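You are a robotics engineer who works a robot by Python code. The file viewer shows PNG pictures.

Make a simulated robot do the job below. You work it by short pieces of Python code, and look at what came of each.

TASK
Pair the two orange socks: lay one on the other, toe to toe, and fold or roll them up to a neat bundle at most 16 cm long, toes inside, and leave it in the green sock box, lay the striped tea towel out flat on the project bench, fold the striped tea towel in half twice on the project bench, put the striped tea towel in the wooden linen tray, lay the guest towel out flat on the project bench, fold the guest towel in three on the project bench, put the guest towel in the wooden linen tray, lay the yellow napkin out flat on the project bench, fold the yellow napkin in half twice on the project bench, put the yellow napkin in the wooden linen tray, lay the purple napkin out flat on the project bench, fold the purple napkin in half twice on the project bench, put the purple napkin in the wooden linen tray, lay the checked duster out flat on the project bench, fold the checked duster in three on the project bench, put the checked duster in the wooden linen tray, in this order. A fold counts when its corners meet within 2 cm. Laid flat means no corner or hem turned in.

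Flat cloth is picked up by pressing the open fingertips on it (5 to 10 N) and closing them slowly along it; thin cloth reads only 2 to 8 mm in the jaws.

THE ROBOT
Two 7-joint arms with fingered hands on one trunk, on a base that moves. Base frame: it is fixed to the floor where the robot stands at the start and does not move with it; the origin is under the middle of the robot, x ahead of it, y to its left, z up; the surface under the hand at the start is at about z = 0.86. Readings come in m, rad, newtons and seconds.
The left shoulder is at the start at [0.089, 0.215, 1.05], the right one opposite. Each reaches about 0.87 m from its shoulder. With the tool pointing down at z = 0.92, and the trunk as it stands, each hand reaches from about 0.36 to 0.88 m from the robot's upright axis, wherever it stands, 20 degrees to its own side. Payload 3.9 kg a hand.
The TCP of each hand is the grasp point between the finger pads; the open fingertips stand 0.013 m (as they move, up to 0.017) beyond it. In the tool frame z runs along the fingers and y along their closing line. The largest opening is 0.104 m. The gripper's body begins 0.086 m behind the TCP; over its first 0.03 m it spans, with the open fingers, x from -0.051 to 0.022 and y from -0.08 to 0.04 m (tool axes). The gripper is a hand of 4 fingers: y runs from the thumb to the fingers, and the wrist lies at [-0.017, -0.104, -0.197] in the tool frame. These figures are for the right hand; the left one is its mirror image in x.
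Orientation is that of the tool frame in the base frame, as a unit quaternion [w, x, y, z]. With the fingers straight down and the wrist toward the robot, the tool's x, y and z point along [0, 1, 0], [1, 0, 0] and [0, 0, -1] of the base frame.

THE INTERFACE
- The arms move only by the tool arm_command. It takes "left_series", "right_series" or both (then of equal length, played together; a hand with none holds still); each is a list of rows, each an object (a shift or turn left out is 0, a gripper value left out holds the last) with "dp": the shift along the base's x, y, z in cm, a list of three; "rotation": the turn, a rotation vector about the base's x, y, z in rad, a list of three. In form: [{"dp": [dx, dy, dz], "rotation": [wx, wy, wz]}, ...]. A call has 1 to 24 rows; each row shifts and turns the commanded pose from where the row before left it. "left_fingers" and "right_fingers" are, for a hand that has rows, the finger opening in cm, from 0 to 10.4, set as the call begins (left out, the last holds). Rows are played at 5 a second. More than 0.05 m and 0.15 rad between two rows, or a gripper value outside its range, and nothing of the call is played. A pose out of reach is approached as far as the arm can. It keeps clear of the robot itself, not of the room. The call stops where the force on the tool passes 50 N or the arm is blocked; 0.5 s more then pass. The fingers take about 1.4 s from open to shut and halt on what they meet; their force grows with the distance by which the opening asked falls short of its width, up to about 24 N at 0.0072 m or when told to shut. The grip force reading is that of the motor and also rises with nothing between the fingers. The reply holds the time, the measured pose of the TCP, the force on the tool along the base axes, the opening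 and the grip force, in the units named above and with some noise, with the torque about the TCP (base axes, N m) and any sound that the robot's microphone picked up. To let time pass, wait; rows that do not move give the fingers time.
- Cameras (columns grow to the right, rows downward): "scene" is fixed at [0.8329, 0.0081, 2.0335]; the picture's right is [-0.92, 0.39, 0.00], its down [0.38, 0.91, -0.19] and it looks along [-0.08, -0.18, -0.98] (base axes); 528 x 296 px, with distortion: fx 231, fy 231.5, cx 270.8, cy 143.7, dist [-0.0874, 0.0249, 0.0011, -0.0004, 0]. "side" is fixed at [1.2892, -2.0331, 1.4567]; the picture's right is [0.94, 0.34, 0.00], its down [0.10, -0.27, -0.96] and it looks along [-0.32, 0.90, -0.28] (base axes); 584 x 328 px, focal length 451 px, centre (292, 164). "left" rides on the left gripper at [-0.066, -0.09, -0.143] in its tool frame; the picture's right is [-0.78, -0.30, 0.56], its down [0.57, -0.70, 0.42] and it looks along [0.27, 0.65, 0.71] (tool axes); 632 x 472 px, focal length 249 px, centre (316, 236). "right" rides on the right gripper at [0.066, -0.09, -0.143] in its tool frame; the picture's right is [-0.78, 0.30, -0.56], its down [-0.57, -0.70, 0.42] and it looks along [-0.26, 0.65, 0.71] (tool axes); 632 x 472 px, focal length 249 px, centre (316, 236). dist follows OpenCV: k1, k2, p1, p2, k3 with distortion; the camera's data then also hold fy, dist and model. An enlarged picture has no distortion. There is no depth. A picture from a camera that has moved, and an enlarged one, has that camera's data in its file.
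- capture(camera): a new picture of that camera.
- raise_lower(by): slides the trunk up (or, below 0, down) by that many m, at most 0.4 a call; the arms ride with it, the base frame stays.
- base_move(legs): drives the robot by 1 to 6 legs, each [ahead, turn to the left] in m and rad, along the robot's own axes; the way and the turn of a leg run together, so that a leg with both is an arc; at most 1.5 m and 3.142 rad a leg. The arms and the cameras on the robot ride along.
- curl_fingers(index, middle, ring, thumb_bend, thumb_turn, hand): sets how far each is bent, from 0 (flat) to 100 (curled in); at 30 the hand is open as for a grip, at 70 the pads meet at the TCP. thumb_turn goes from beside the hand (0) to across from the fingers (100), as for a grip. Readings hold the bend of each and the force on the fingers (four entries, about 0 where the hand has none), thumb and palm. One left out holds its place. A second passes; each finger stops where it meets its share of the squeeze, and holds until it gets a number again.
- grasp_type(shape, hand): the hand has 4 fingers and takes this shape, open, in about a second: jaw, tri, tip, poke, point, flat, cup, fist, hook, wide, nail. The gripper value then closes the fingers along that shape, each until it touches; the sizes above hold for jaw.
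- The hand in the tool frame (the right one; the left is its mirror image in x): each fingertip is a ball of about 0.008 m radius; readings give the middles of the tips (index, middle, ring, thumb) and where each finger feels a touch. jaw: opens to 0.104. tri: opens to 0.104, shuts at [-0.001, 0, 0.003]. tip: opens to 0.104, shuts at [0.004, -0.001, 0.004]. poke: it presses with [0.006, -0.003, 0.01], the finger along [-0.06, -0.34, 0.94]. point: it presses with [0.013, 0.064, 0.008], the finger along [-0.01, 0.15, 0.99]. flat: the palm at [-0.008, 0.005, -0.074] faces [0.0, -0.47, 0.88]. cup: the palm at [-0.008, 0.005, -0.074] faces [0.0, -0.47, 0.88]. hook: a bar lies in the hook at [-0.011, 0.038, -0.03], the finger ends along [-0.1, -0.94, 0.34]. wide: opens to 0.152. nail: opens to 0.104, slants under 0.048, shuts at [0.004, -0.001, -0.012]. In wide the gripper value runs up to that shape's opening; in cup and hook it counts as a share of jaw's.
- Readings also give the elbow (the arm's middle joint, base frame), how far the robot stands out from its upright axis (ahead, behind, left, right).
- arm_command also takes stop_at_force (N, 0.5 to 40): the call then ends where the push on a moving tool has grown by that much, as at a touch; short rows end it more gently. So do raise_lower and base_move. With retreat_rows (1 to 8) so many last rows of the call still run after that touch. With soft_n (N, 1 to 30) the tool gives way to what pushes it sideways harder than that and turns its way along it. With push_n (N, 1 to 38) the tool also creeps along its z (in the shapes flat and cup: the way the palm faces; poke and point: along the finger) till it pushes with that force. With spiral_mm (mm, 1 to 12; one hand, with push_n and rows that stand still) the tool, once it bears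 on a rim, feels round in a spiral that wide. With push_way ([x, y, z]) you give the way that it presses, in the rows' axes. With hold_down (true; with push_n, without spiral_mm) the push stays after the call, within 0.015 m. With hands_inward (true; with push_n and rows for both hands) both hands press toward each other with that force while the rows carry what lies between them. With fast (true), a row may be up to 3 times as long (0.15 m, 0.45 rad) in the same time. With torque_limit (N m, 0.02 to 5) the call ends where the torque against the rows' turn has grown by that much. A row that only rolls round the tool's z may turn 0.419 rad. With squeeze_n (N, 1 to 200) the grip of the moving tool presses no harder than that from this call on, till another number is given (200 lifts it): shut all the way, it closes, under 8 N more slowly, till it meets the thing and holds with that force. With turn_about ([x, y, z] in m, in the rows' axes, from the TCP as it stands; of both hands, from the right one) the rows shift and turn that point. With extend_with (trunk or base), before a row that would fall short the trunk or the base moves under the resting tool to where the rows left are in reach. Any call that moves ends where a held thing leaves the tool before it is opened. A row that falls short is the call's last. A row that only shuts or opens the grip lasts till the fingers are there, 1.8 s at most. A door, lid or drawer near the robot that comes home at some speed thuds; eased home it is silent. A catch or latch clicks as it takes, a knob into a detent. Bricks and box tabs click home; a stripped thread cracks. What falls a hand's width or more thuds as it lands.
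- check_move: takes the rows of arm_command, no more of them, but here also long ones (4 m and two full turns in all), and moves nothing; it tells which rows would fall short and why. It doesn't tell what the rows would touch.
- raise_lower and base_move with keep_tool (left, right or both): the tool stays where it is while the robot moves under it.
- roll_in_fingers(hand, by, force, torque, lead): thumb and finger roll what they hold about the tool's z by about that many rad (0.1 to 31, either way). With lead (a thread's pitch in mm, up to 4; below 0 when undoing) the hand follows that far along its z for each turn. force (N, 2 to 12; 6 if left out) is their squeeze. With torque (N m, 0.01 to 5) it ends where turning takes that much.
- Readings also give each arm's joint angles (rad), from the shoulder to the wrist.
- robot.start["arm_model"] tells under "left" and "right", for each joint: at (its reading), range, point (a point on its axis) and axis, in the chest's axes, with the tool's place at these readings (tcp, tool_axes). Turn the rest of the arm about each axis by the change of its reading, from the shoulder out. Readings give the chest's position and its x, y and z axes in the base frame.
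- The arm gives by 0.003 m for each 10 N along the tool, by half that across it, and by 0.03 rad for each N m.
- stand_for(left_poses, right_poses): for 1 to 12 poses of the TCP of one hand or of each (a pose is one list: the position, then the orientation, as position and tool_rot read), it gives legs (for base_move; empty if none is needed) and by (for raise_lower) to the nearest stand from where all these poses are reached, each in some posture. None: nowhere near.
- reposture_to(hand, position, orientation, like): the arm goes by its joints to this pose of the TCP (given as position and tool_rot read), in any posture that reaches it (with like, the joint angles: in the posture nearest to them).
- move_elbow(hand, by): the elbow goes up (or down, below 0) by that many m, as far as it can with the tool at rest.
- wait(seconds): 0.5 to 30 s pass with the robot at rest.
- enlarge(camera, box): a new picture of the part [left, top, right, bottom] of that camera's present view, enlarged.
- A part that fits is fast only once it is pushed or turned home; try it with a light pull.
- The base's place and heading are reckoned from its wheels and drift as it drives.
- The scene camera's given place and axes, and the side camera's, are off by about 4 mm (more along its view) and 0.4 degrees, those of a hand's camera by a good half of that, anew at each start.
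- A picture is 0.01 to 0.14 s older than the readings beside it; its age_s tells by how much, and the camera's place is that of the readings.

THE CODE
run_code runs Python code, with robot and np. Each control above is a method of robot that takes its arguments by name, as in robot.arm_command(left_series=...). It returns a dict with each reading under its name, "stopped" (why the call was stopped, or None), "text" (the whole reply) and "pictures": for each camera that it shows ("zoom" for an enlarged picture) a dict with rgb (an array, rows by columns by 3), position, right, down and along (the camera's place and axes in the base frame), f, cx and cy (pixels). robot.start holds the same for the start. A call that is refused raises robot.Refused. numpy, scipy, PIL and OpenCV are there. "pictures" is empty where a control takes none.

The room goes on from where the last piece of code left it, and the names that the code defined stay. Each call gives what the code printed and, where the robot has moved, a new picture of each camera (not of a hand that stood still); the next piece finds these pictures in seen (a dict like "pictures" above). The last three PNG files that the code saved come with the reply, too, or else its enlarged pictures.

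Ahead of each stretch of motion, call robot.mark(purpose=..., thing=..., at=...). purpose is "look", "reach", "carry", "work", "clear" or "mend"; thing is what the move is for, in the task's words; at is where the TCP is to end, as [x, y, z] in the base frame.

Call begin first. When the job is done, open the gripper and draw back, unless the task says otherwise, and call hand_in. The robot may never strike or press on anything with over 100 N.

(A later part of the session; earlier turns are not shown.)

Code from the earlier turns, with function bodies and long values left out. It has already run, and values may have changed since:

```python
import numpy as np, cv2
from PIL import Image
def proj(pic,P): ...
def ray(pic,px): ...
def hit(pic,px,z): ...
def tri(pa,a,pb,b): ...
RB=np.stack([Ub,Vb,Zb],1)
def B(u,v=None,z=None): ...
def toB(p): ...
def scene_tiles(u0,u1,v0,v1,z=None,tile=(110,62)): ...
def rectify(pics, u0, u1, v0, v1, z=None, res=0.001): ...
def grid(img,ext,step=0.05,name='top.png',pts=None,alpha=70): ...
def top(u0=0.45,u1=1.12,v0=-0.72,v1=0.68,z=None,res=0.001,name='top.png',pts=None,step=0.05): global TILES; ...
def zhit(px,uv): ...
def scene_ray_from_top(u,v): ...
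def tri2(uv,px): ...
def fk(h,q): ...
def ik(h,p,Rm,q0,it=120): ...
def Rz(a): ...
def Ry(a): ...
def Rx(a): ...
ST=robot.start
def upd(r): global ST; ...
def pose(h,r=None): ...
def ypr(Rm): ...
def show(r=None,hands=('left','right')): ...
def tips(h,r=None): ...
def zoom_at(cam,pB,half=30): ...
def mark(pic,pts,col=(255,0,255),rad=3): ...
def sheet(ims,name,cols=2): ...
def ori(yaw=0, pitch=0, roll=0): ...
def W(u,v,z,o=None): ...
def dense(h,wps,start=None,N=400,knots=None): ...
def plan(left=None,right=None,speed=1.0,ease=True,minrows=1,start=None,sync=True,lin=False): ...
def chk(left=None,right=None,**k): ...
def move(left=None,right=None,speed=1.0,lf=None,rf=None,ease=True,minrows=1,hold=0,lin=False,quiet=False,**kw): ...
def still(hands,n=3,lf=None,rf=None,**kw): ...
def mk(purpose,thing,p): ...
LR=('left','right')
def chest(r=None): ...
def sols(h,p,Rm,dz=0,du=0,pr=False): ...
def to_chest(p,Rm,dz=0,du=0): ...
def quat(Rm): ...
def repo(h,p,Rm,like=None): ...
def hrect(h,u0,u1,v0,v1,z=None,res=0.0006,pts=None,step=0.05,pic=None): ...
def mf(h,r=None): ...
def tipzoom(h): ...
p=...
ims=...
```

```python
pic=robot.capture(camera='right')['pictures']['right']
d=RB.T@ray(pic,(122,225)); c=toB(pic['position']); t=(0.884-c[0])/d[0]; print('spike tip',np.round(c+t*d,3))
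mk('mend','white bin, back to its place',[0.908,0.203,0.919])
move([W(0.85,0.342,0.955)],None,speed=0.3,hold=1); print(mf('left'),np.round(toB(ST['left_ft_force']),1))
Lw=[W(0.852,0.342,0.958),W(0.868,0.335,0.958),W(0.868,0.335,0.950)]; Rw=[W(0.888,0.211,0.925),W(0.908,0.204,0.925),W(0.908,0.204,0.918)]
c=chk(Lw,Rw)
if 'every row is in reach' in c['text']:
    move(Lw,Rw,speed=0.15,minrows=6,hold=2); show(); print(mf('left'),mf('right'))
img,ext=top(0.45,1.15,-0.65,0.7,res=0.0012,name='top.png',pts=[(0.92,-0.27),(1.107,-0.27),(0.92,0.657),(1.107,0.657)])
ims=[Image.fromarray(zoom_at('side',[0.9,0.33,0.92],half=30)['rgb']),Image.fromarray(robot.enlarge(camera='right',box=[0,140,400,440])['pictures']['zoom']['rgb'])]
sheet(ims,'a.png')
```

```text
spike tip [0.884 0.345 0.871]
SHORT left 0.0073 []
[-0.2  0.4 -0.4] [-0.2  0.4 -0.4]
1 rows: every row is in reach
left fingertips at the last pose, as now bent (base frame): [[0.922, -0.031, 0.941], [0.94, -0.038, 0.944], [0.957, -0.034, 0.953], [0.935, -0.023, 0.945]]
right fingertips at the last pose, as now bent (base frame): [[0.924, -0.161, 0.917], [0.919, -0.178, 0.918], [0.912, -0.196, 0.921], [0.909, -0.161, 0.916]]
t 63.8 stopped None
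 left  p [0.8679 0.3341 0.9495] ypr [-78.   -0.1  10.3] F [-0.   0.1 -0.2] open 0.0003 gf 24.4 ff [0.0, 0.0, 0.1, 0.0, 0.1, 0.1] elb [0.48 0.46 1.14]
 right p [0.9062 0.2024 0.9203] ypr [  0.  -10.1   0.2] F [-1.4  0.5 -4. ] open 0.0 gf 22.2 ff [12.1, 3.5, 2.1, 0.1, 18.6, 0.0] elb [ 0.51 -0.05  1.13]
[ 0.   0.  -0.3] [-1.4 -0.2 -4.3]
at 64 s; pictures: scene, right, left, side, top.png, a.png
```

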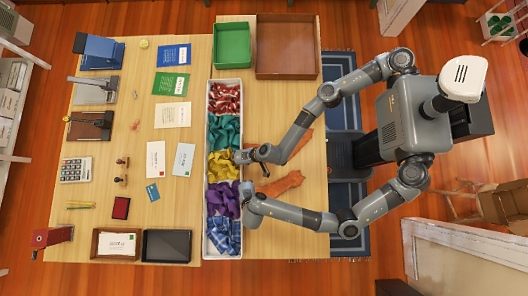

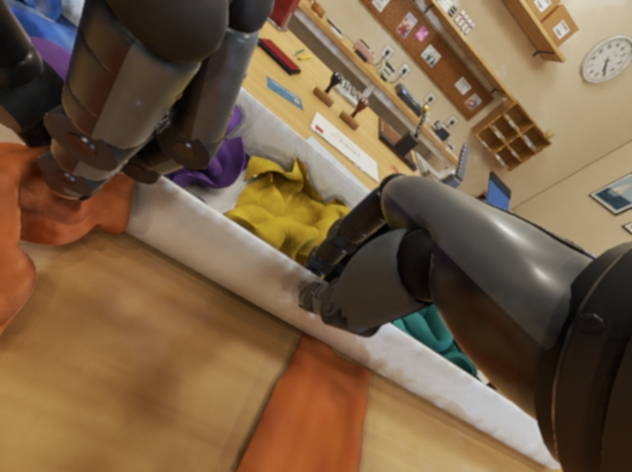

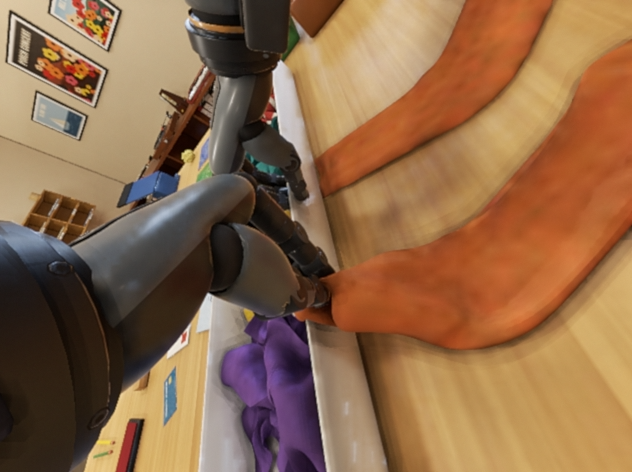

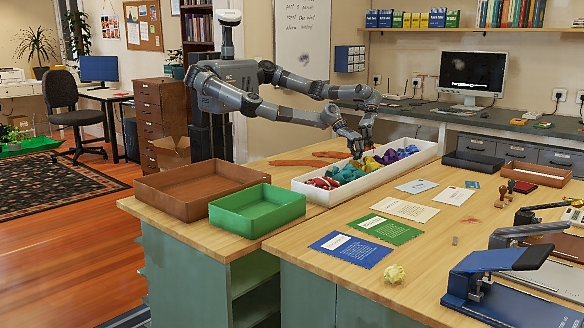

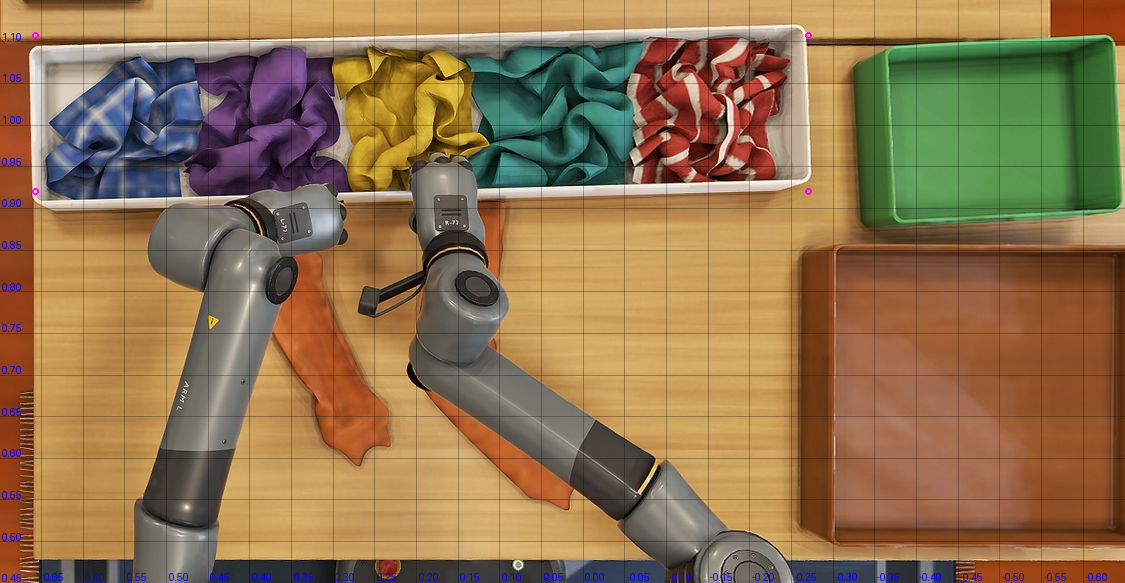

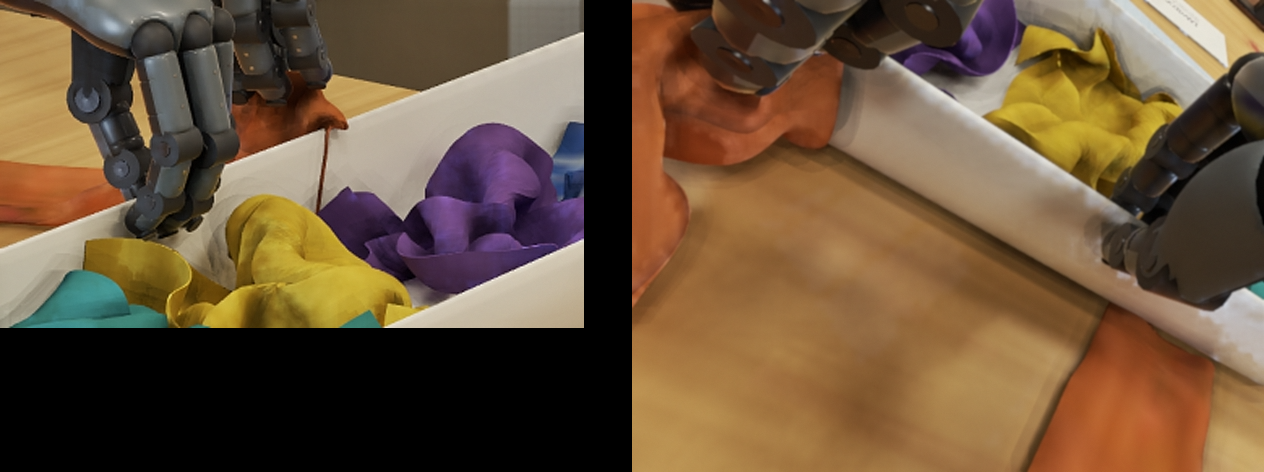

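```python
mk('mend','orange sock, cuff caught in the bin',[0.80,0.34,0.89])
move([W(0.853,0.338,0.935),W(0.848,0.34,0.905)],[W(0.907,0.203,0.916),W(0.907,0.203,0.912)],speed=0.25,hold=2); print(mf('left'),mf('right'))
p=np.array([0.848,0.34,0.905])
for i in range(7):
    p=p+[-0.008,0,-0.002]
    move([(p.copy(),None)],None,speed=0.25,hold=2)
    f=mf('left'); print(i,np.round(pose('left')[0],3),f,np.round(toB(ST['right_ft_force']),1),ST['left_opening'])
    if (i>2 and np.linalg.norm(f)<1.3) or np.linalg.norm(f)>13: break
img,ext=top(0.6,1.15,-0.35,0.7,res=0.0012,name='top.png',pts=[(0.92,-0.27),(1.107,-0.27),(0.92,0.657),(1.107,0.657)])
ims=[Image.fromarray(zoom_at('side',[0.88,0.33,0.91],half=30)['rgb']),Image.fromarray(robot.enlarge(camera='right',box=[0,140,250,340])['pictures']['zoom']['rgb'])]
sheet(ims,'a.png')
```

```text
[ 0.4 -0.1  0.5] [-1.1 -2.3  5.6]
0 [0.841 0.341 0.905] [ 0.2 -0.4  0.6] [-1.3 -1.7  5.5] 0.0003
1 [0.83  0.338 0.899] [ 0.4 -0.1 -0.1] [-0.7 -2.4  6.4] 0.0003
2 [0.823 0.341 0.901] [0.  0.2 0.3] [-1.2 -2.1  6.4] 0.0003
3 [0.817 0.34  0.898] [ 1.4  0.  -0. ] [-1.5 -1.3  5.8] 0.0003
4 [0.808 0.34  0.895] [ 3.8 -0.1  0.6] [-3.7 -2.8  6.5] 0.0003
5 [0.803 0.338 0.893] [ 7.2 -0.2  1.1] [-6.6 -1.9  6.9] 0.0003
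6 [0.79  0.343 0.891] [ 4.6 -0.1  0.4] [-6.2 -2.   5.9] 0.0003
at 71 s; pictures: scene, left, side, top.png, a.png
```

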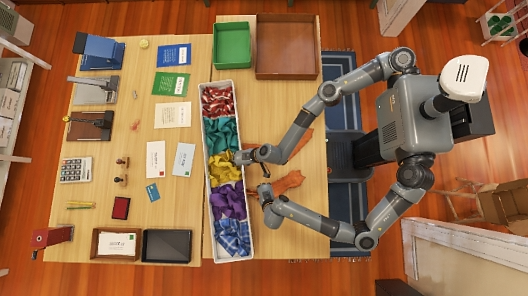

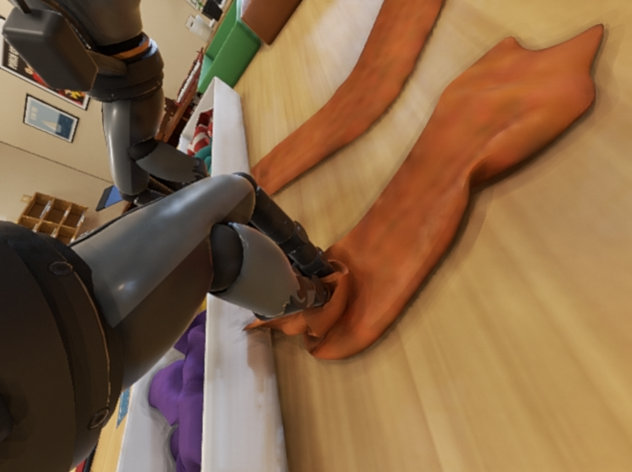

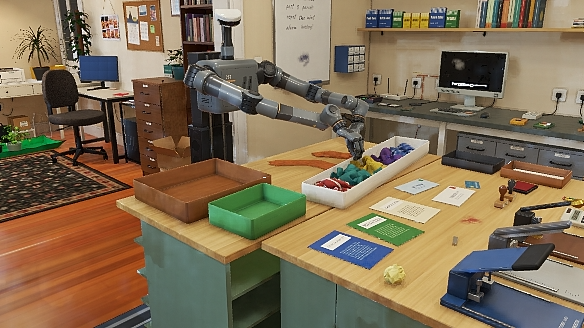

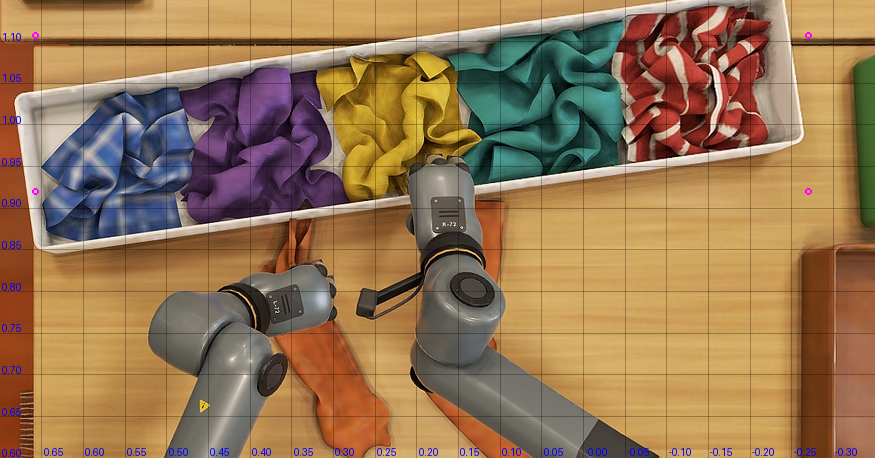

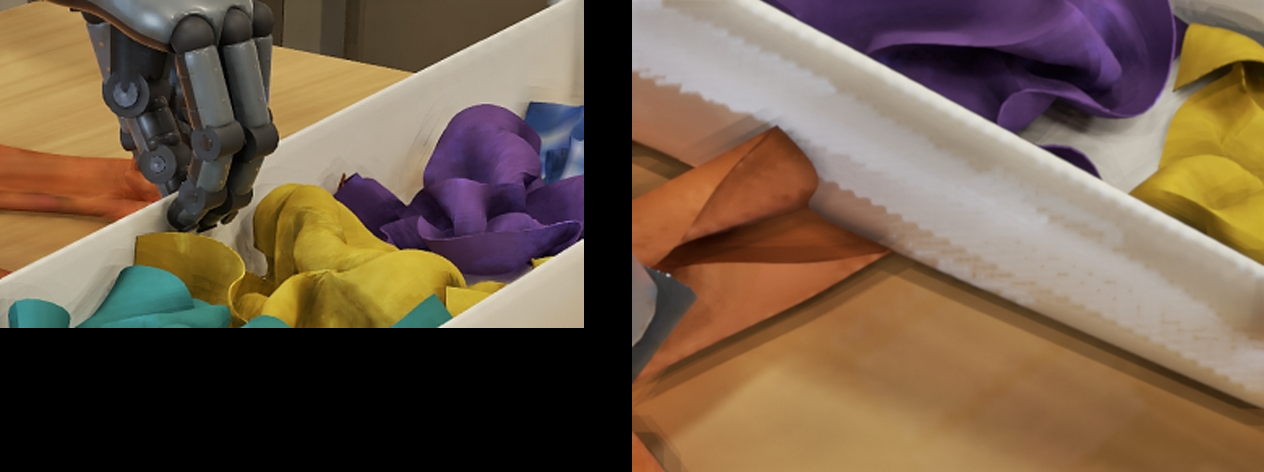

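```python
move([W(0.79,0.342,0.883)],[W(0.907,0.203,0.935,ori(-3,8))],speed=0.15,minrows=4,hold=3); show(); print(mf('left'),mf('right'))
ims=[Image.fromarray(zoom_at('side',[0.88,0.33,0.91],half=30)['rgb']),Image.fromarray(robot.enlarge(camera='right',box=[0,140,250,340])['pictures']['zoom']['rgb']),
     Image.fromarray(robot.enlarge(camera='left',box=[200,260,360,380])['pictures']['zoom']['rgb']),Image.fromarray(zoom_at('scene',[0.88,0.335,0.88],half=24)['rgb'])]
sheet(ims,'a.png')
```

```text
SHORT right 0.0081 []
t 73.0 stopped None
 left  p [0.7921 0.3433 0.8804] ypr [-77.9  -0.1  10.1] F [2.1 0.6 2.5] open 0.0003 gf 23.9 ff [0.0, 0.1, 0.1, 0.0, 0.1, 0.0] elb [0.41 0.51 1.1 ]
 right p [0.9084 0.2033 0.927 ] ypr [-2.5 -7.6 -0. ] F [-2.3  0.4 -5.5] open 0.0002 gf 21.9 ff [9.0, 4.4, 6.0, 0.0, 21.7, 0.0] elb [ 0.52 -0.04  1.16]
[2.2 0.  1.8] [-2.9  0.5 -5.8]
at 73 s; pictures: scene, right, left, side, a.png
```

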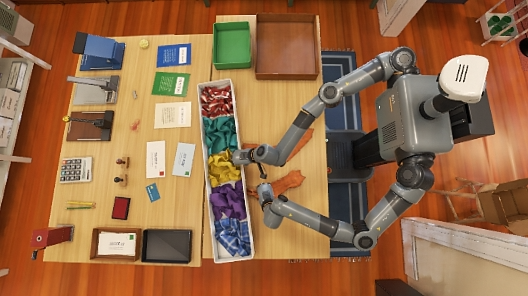

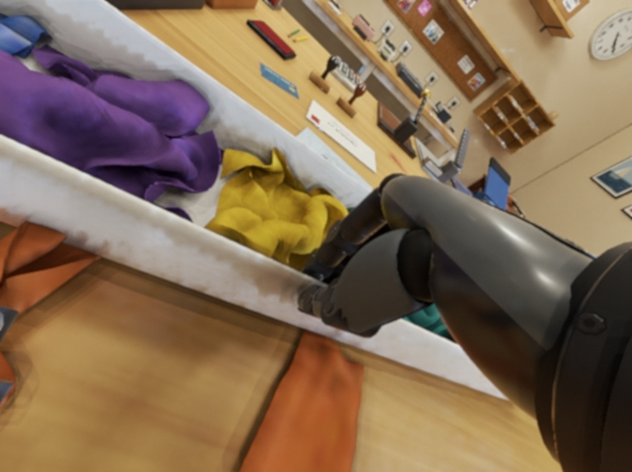

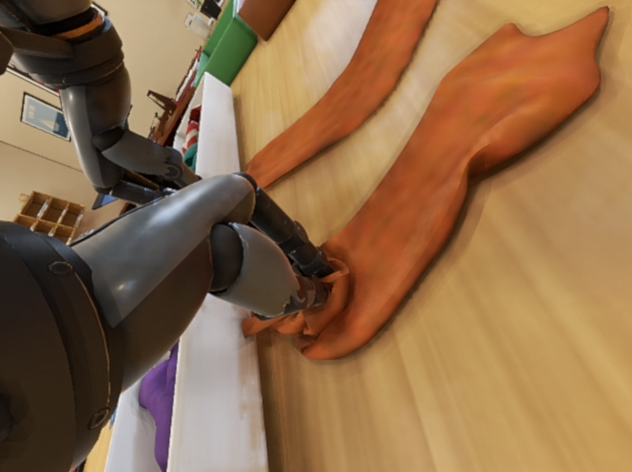

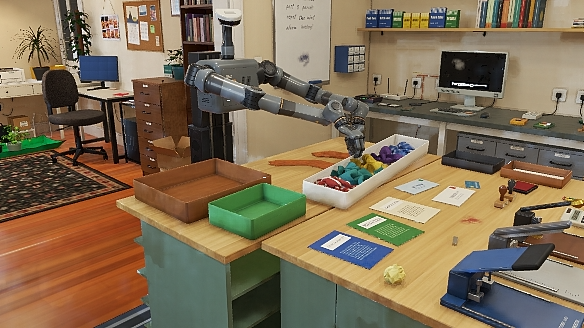

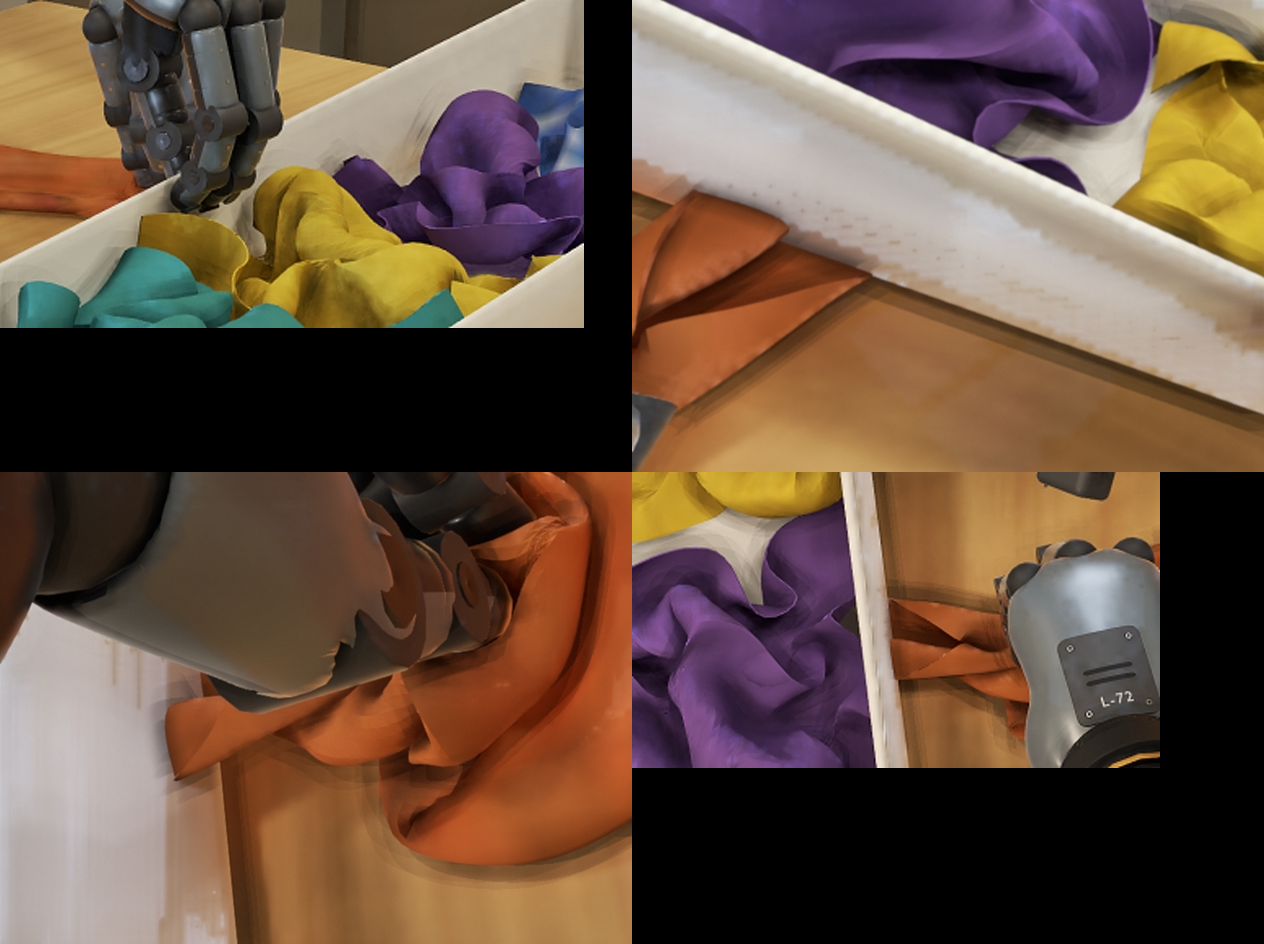

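```python
Lw=[W(0.815,0.37,0.888),W(0.845,0.40,0.888),W(0.864,0.408,0.888)]
c=chk(Lw+[W(0.845,0.48,0.882)],None)
if 'every row is in reach' in c['text']:
    mk('mend','orange sock, cuff caught in the bin',[0.85,0.46,0.883])
    move(Lw,None,speed=0.2,hold=2); print(np.round(pose('left')[0],3),mf('left'),np.round(toB(ST['right_ft_force']),1))
    p=np.array([0.861,0.408,0.885]); fmax=0
    for i in range(7):
        p=p+[-0.003,0.01,-0.0004]
        move([(p.copy(),None)],None,speed=0.25,hold=2)
        f=mf('left'); n=np.linalg.norm(f); print(i,np.round(pose('left')[0],3),f,np.round(toB(ST['right_ft_force']),1),ST['left_opening'])
        if n>17 or n<fmax-3: break
        fmax=max(fmax,n)
    img,ext=top(0.6,1.15,-0.35,0.7,res=0.0012,name='top.png',pts=[(0.92,-0.27),(1.107,-0.27),(0.92,0.657),(1.107,0.657)])
    ims=[Image.fromarray(zoom_at('side',[0.89,0.35,0.91],half=30)['rgb']),Image.fromarray(robot.enlarge(camera='right',box=[0,140,250,340])['pictures']['zoom']['rgb']),
     Image.fromarray(robot.enlarge(camera='left',box=[220,170,420,330])['pictures']['zoom']['rgb']),Image.fromarray(zoom_at('scene',[0.89,0.36,0.88],half=24)['rgb'])]
    sheet(ims,'a.png')
```

```text
5 rows: every row is in reach
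left fingertips at the last pose, as now bent (base frame): [[0.956, 0.113, 0.875], [0.973, 0.107, 0.877], [0.991, 0.11, 0.886], [0.969, 0.122, 0.878]]
[0.861 0.406 0.888] [-2.1 -1.4  0.3] [ 0.8  0.9 -6. ]
0 [0.861 0.417 0.884] [ 0.7 -2.4 -0.1] [ 0.7  1.5 -6.2] 0.0003
1 [0.854 0.427 0.885] [ 2.2 -5.1  0.4] [-0.4  4.2 -6.3] 0.0003
2 [0.854 0.436 0.884] [ 2.7 -8.2  0.3] [-2.8  7.1 -4.9] 0.0003
3 [0.848 0.446 0.885] [  3.8 -11.5   0.4] [-4.5 10.9 -4.3] 0.0003
SHORT left 0.0077 []
4 [0.843 0.465 0.882] [-0.1  0.3  0.5] [ 0.4 -0.  -5.1] 0.0003
at 82 s; pictures: scene, left, side, top.png, a.png
```

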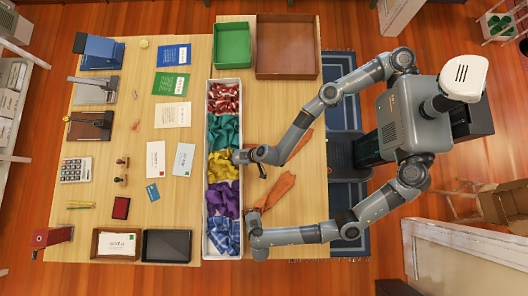

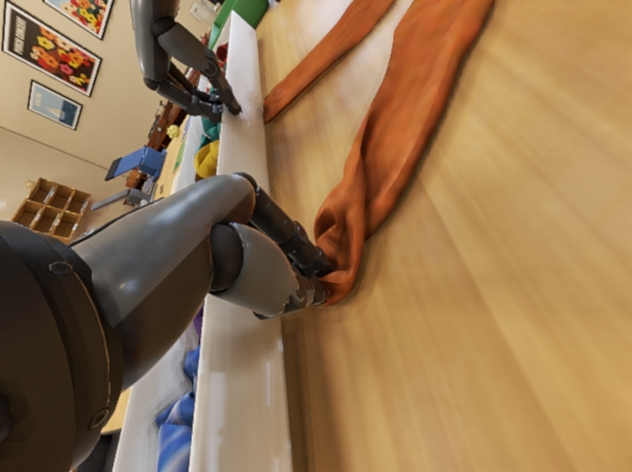

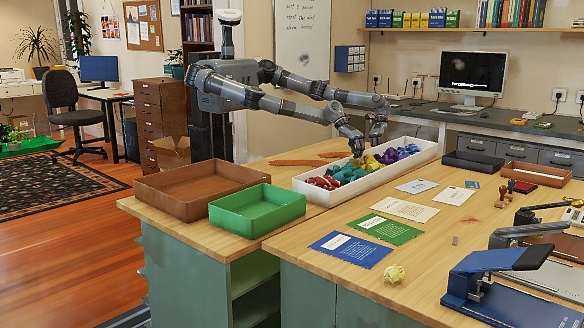

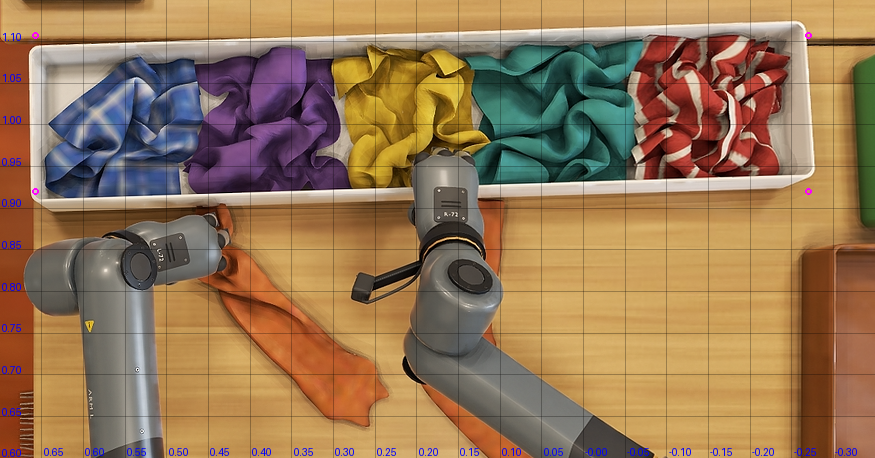

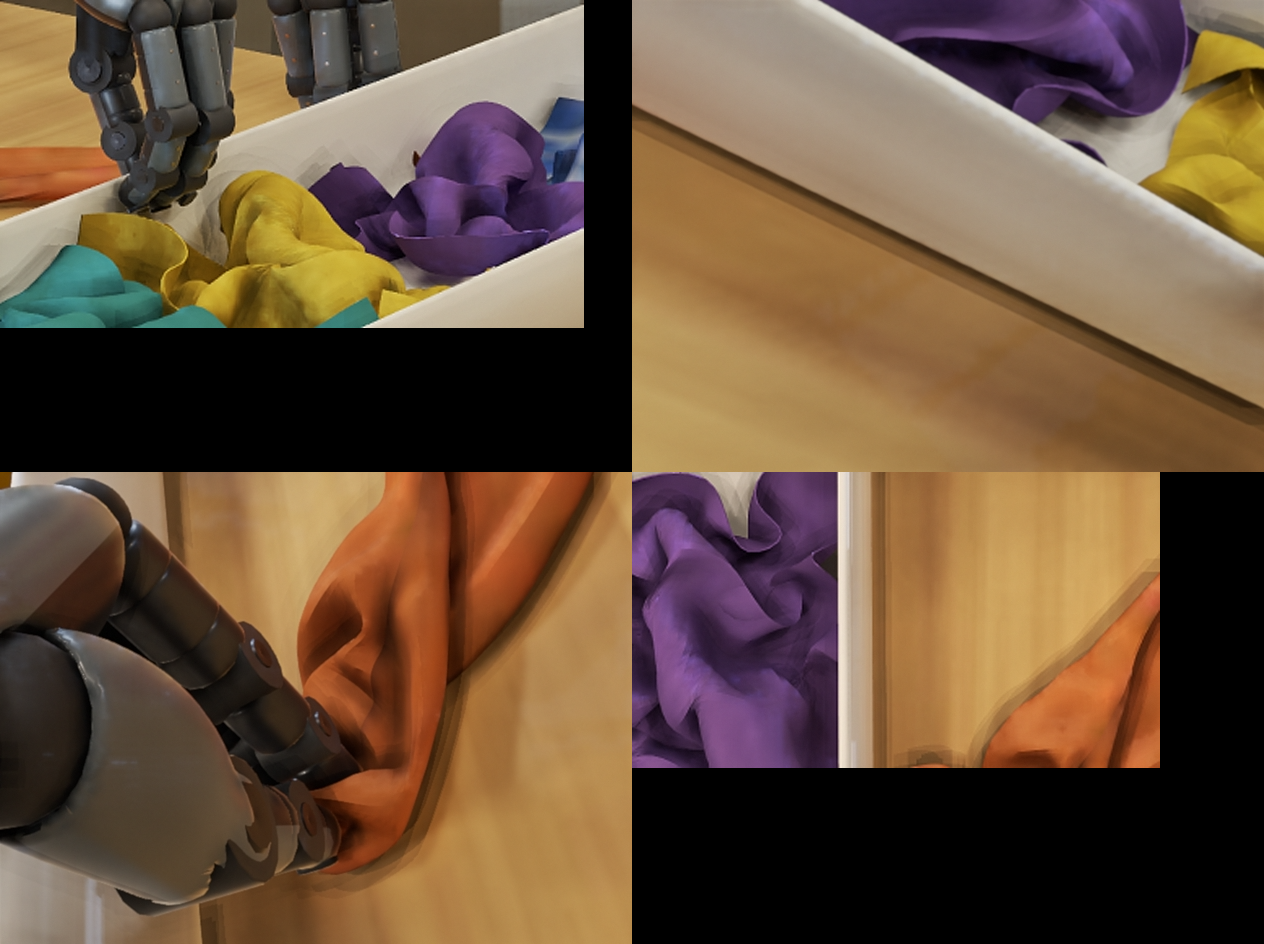

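```python
mk('mend','orange sock, cuff lifted over the rim',[0.83,0.42,1.04])
move([W(0.852,0.45,0.93),W(0.862,0.44,0.975)],None,speed=0.3,hold=2); print(mf('left'))
if np.linalg.norm(mf('left'))<3:
    move([W(0.865,0.435,1.04)],None,speed=0.3,hold=2); print(mf('left'))
show()
ims=[Image.fromarray(zoom_at('side',[0.88,0.42,0.96],half=45)['rgb']),Image.fromarray(robot.enlarge(camera='right',box=[0,0,300,260])['pictures']['zoom']['rgb'])]
sheet(ims,'a.png')
```

```text
[ 0.2 -0.   0.2]
[0.3 0.3 0.1]
t 85.8 stopped None
 left  p [0.8646 0.4365 1.037 ] ypr [-77.9  -0.2  10.2] F [ 0.6  0.2 -0.8] open 0.0003 gf 23.6 ff [0.0, 0.0, 0.1, 0.0, 0.0, 0.0] elb [0.48 0.48 1.19]
 right p [0.9089 0.2002 0.9289] ypr [-3.4 -7.7  0. ] F [ 0.9  0.  -6.3] open 0.0002 gf 22.2 ff [9.6, 5.1, 4.1, 0.1, 18.0, 0.0] elb [ 0.52 -0.04  1.16]
at 86 s; pictures: scene, left, side, a.png
```

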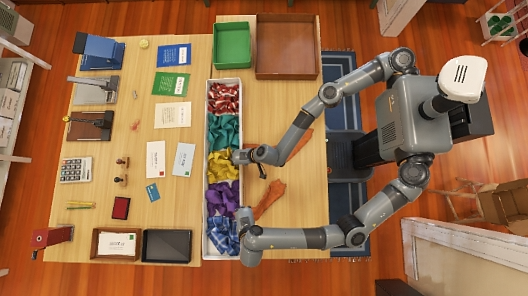

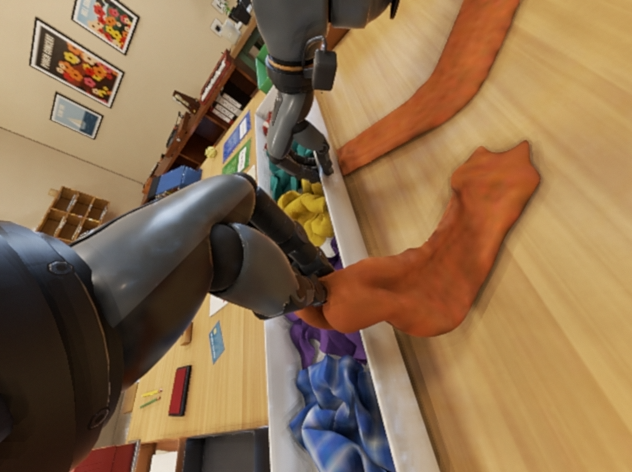

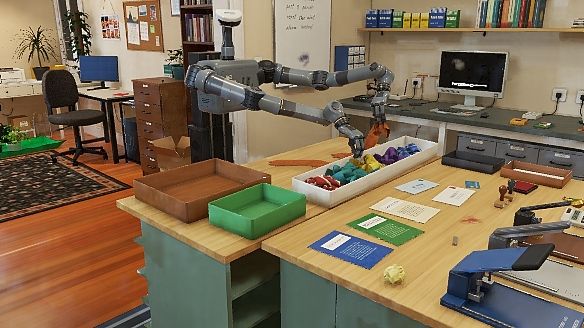

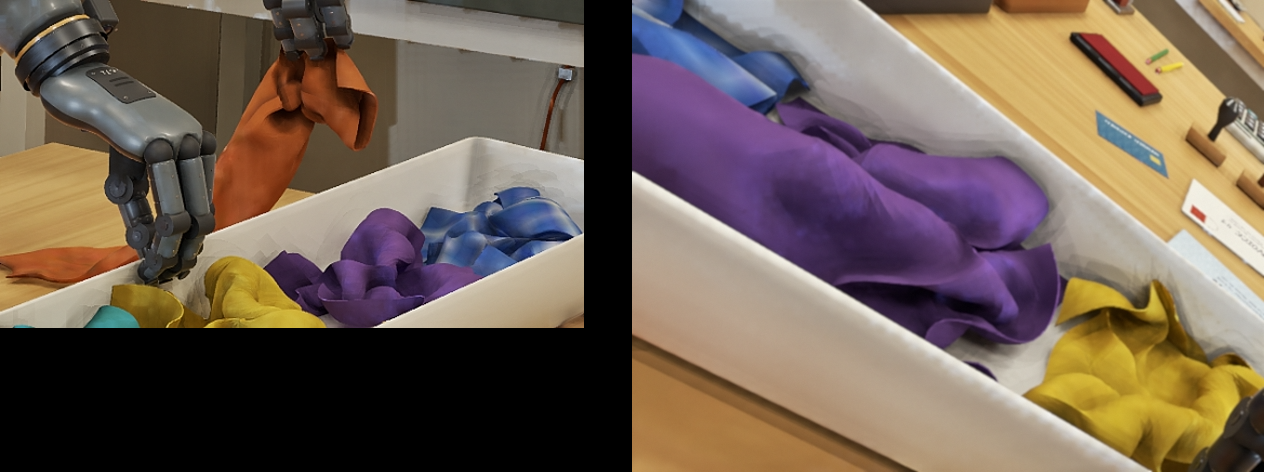

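```python
ims=[Image.fromarray(robot.enlarge(camera='left',box=[300,110,400,200])['pictures']['zoom']['rgb']),Image.fromarray(robot.enlarge(camera='right',box=[260,290,400,400])['pictures']['zoom']['rgb']),
 Image.fromarray(zoom_at('scene',[0.89,0.12,0.87],half=24)['rgb']),Image.fromarray(zoom_at('side',[0.9,0.13,0.9],half=24)['rgb'])]
sheet(ims,'a.png')
```

```text
at 87 s; pictures: a.png
```

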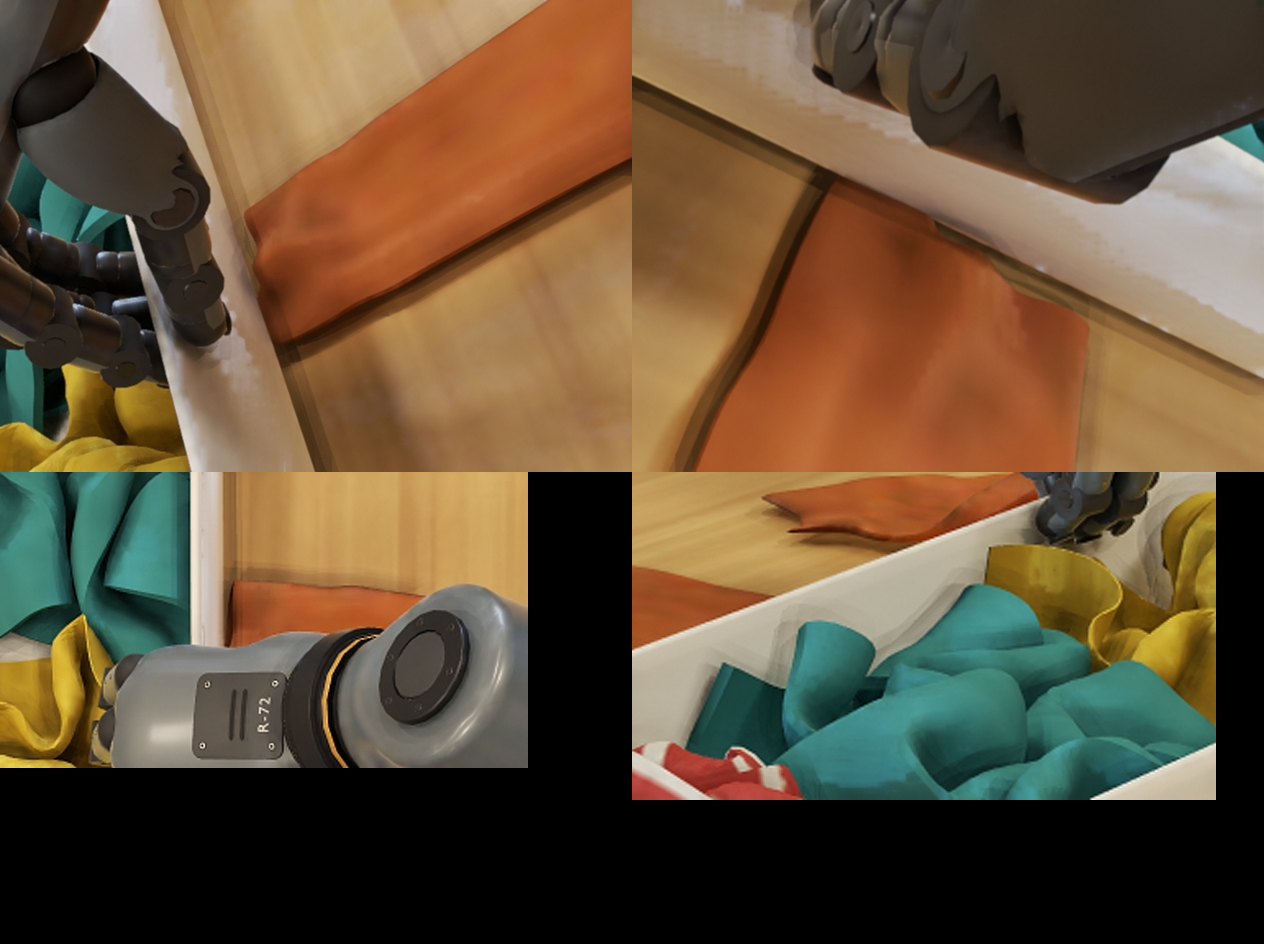

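```python
Lw=[W(0.80,0.51,1.02,ori(-60,0,6)),W(0.785,0.595,0.94,ori(-38)),W(0.765,0.578,0.90,ori(-35)),W(0.742,0.557,0.880,ori(-35))]
c=chk(Lw,None)
if 'every row is in reach' in c['text']:
    mk('mend','white bin, set down',[0.906,0.203,0.915])
    move(None,[W(0.906,0.203,0.916,ori(-4,9))],speed=0.2,hold=1); print(mf('right'))
    mk('mend','orange sock (left one), laid aside',Lw[-1][0])
    move(Lw,None,speed=0.45)
    still(LR,4,rf=3.0)
    still(['left'],3,push_n=2)
    still(['left'],5,lf=5.0,push_n=2); show()
    mk('clear','orange sock (left one)',[0.78,0.42,1.02])
    oL2=ori(0,14)
    move([W(0.742,0.557,0.92),W(0.80,0.42,1.02,ori(-12,8))],[W(0.895,0.203,0.975),W(0.70,0.02,1.0,ori(30,4))],speed=0.7); show()
    img,ext=top(0.45,1.15,-0.35,0.7,res=0.001,name='top.png',pts=[(0.92,-0.27),(1.107,-0.27),(0.92,0.657),(1.107,0.657)])
```

```text
9 rows: every row is in reach
left fingertips at the last pose, as now bent (base frame): [[0.896, 0.218, 0.876], [0.913, 0.224, 0.875], [0.924, 0.241, 0.881], [0.9, 0.233, 0.878]]
[-1.  -0.6  2.4]
t 97.9 stopped None
 left  p [0.7413 0.5574 0.8905] ypr [-35.1   0.3  -0. ] F [ 0.7 -0.4  0.8] open 0.0493 gf 0.1 ff [0.0, 0.0, 0.0, 0.1, 0.0, 0.0] elb [0.32 0.56 1.15]
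 right p [0.9073 0.2037 0.9225] ypr [-3.7 -8.9 -0.2] F [-0.   0.5  0. ] open 0.0286 gf 0.0 ff [0.1, 0.0, 0.0, 0.0, 0.0, 0.0] elb [ 0.52 -0.04  1.16]
SHORT right 0.0062 []
t 101.3 stopped None
 left  p [0.7989 0.4196 1.0181] ypr [-11.9  -8.1   0.2] F [ 0.7 -1.3  0.7] open 0.0493 gf 0.0 ff [0.0, 0.0, 0.0, 0.0, 0.0, 0.0] elb [0.34 0.57 1.18]
 right p [0.7003 0.0202 0.9938] ypr [29.8 -4.4  0.1] F [-0.3  0.5 -0.2] open 0.0286 gf 0.0 ff [0.0, 0.0, 0.0, 0.0, 0.1, 0.1] elb [ 0.46 -0.36  1.23]
at 101 s; pictures: scene, right, left, side, top.png
```

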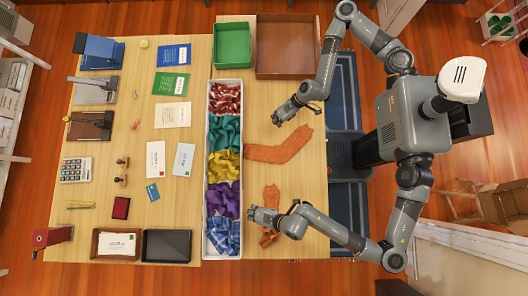

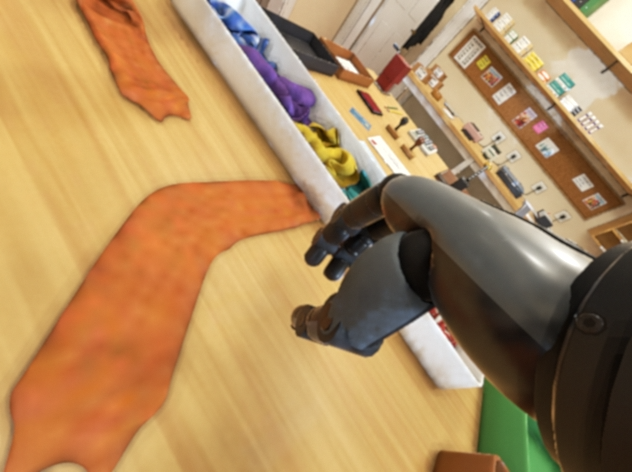

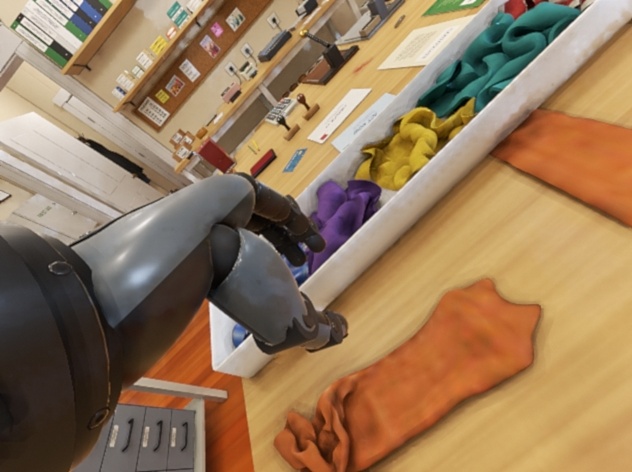

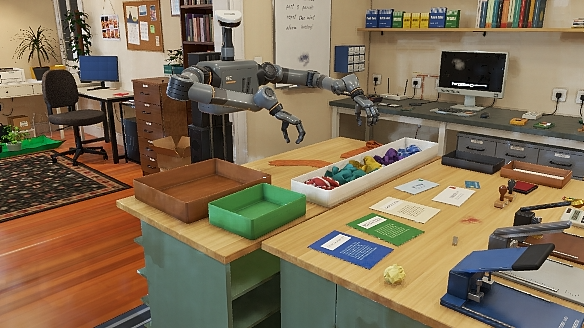

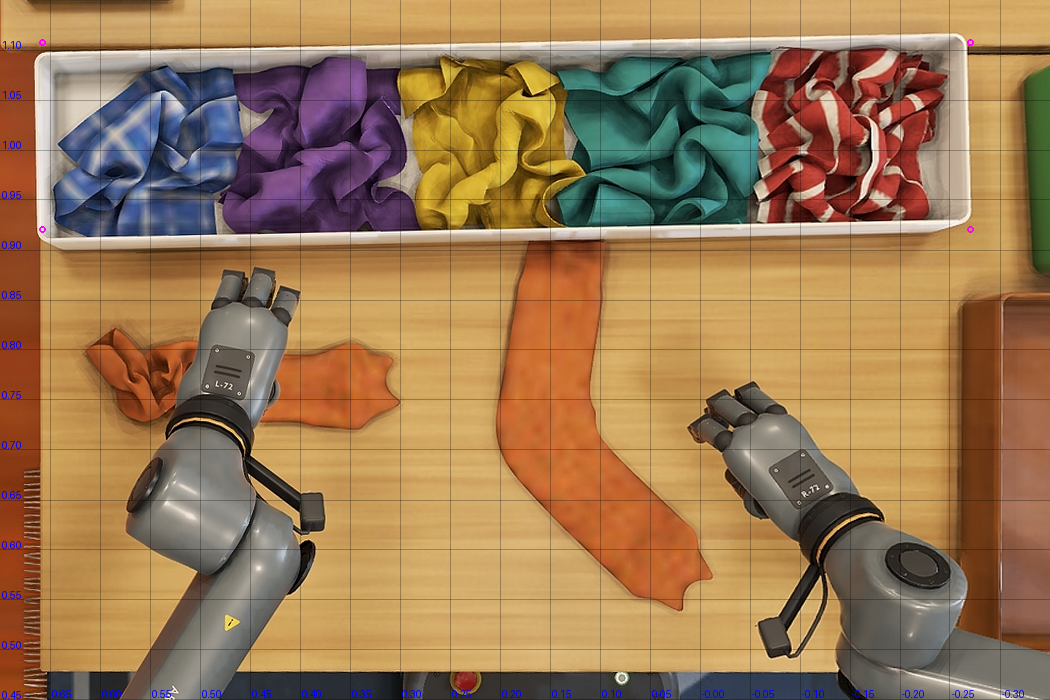

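```python
oA=ori(42); oWL=ori(0,13)
Lw=[W(0.87,0.25,0.995,ori(-4,12)),W(0.903,0.19,0.965,oWL)]; Rw=[W(0.62,0.035,0.95,oA),W(0.600,0.046,0.884,oA)]
c=chk(Lw+[W(0.906,0.19,0.922)],Rw+[W(0.6,0.046,0.876),W(0.62,-0.06,0.89),W(0.65,-0.2,0.89)])
if 'every row is in reach' in c['text']:
    mk('mend','orange sock (right one) toe, and the bin wall',[0.6,0.046,0.876])
    move(Lw,Rw,speed=0.55,lf=2.8,rf=5.0,hold=1); show()
    sheet([hrect('left',0.8,1.0,0.02,0.35,z=0.933,pts=[(0.906,0.19)],res=0.0006),hrect('right',0.5,0.7,-0.1,0.2,z=0.862,pts=[(0.6,0.046)],res=0.0006)],'a.png')
```

```text
13 rows: every row is in reach
left fingertips at the last pose, as now bent (base frame): [[0.937, -0.198, 0.926], [0.945, -0.178, 0.926], [0.953, -0.159, 0.929], [0.881, -0.163, 0.912]]
right fingertips at the last pose, as now bent (base frame): [[0.541, -0.419, 0.885], [0.546, -0.439, 0.885], [0.554, -0.457, 0.889], [0.5, -0.443, 0.886]]
t 103.8 stopped None
 left  p [0.9053 0.189  0.9672] ypr [ -0.3 -13.1   0.2] F [-0.1  0.1 -0.3] open 0.0276 gf 0.1 ff [0.1, 0.0, 0.0, 0.0, 0.0, 0.1] elb [0.48 0.41 1.09]
 right p [0.6009 0.0465 0.8826] ypr [42.1  0.2 -0.3] F [-0.3  0.5 -1. ] open 0.0486 gf 0.1 ff [0.1, 0.0, 0.0, 0.0, 0.0, 0.1] elb [ 0.45 -0.36  1.16]
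at 104 s; pictures: scene, right, left, side, a.png
```

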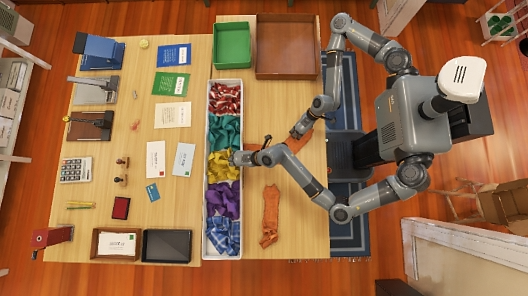

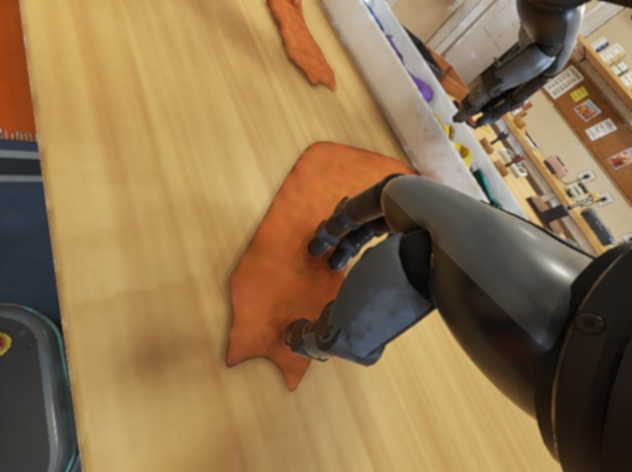

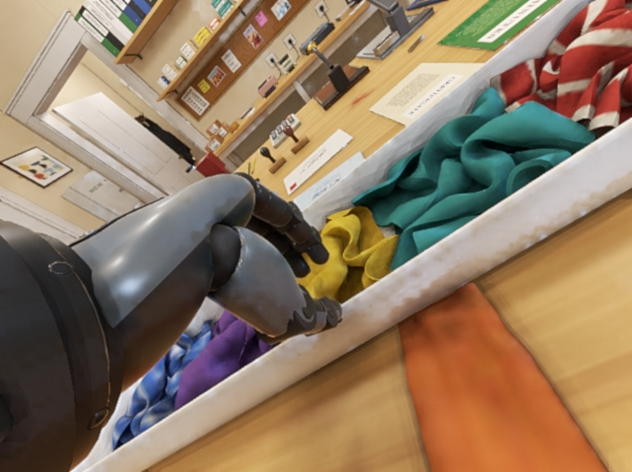

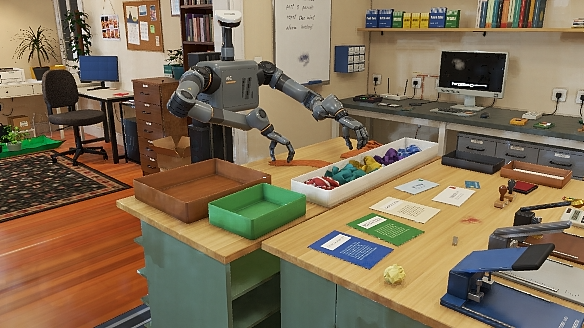

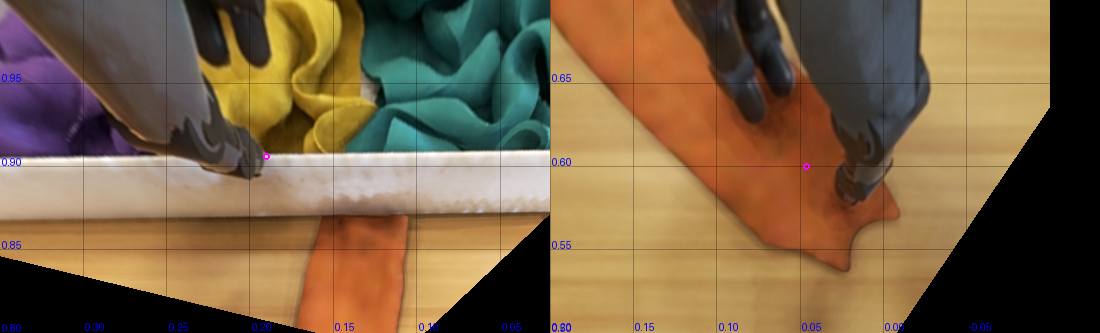

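```python
move([W(0.905,0.19,0.921,ori(0.5,11))],[W(0.600,0.046,0.8755)],speed=0.35)
still(['left'],5,lf=0,squeeze_n=24); print(ST['left_finger forces'],mf('left'))
still(['right'],3,push_n=6)
still(['right'],8,rf=0,push_n=6,squeeze_n=7); show(hands=['right'])
still(['right'],2,squeeze_n=200)
mk('mend','orange sock (right one), cuff caught in the bin',[0.64,-0.17,0.89])
move(None,[W(0.612,0.02,0.892),W(0.64,-0.045,0.892)],speed=0.4,hold=2); print(np.round(pose('right')[0],3),mf('right'))
p=np.array([0.64,-0.045,0.892]); fmax=0
for i in range(9):
    p=p+[-0.002,-0.016,0]
    move(None,[(p.copy(),None)],speed=0.4,hold=2)
    f=mf('right'); n=np.linalg.norm(f); print(i,np.round(pose('right')[0],3),f,np.round(toB(ST['left_ft_force']),1))
    if n>19 or (fmax>3 and n<1.5): break
    fmax=max(fmax,n)
img,ext=top(0.45,1.15,-0.35,0.7,res=0.001,name='top.png',pts=[(0.92,-0.27),(1.107,-0.27),(0.92,0.657),(1.107,0.657)])
Image.fromarray(robot.capture(camera='left')['pictures']['left']['rgb']).save('a.png')
```

```text
[14.2, 7.1, 4.6, 0.0, 24.5, 0.1] [ 1.1 -0.2  0.6]
t 110.5 stopped None
 right p [0.6005 0.047  0.8746] ypr [42.3 -0.1 -0.1] F [0.7 0.5 7.3] open 0.0003 gf 0.1 ff [0.0, 0.1, 0.0, 0.0, 0.0, 0.0] elb [ 0.44 -0.36  1.16]
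[ 0.64  -0.046  0.889] [ 0.8  0.6 -0.2]
0 [ 0.638 -0.063  0.892] [ 0.8  0.7 -0.4] [-0.4 -0.4  1. ]
1 [ 0.636 -0.075  0.892] [1.4 1.4 0.3] [-0.9 -1.   0.1]
2 [ 0.633 -0.094  0.892] [0.3 0.1 0.2] [-0.2 -0.4  0.9]
3 [ 0.633 -0.108  0.892] [-0.2  0.2  0. ] [-0.5  1.1  0.9]
4 [ 0.629 -0.125  0.891] [ 0.  -0.2 -0. ] [-0.1 -0.   0.5]
5 [ 0.629 -0.142  0.893] [-0.2 -0.2 -0.2] [0.4 0.3 1. ]
6 [ 0.626 -0.156  0.891] [ 0.2 -0.4  0. ] [ 0.2 -0.1  0.3]
7 [ 0.625 -0.172  0.891] [-0.3 -0.2  0.2] [ 1.  -0.   0.6]
8 [ 0.622 -0.191  0.894] [-0.5 -0.2  0.2] [-0.3  0.1  0.2]
at 125 s; pictures: scene, right, left, side, top.png, a.png
```

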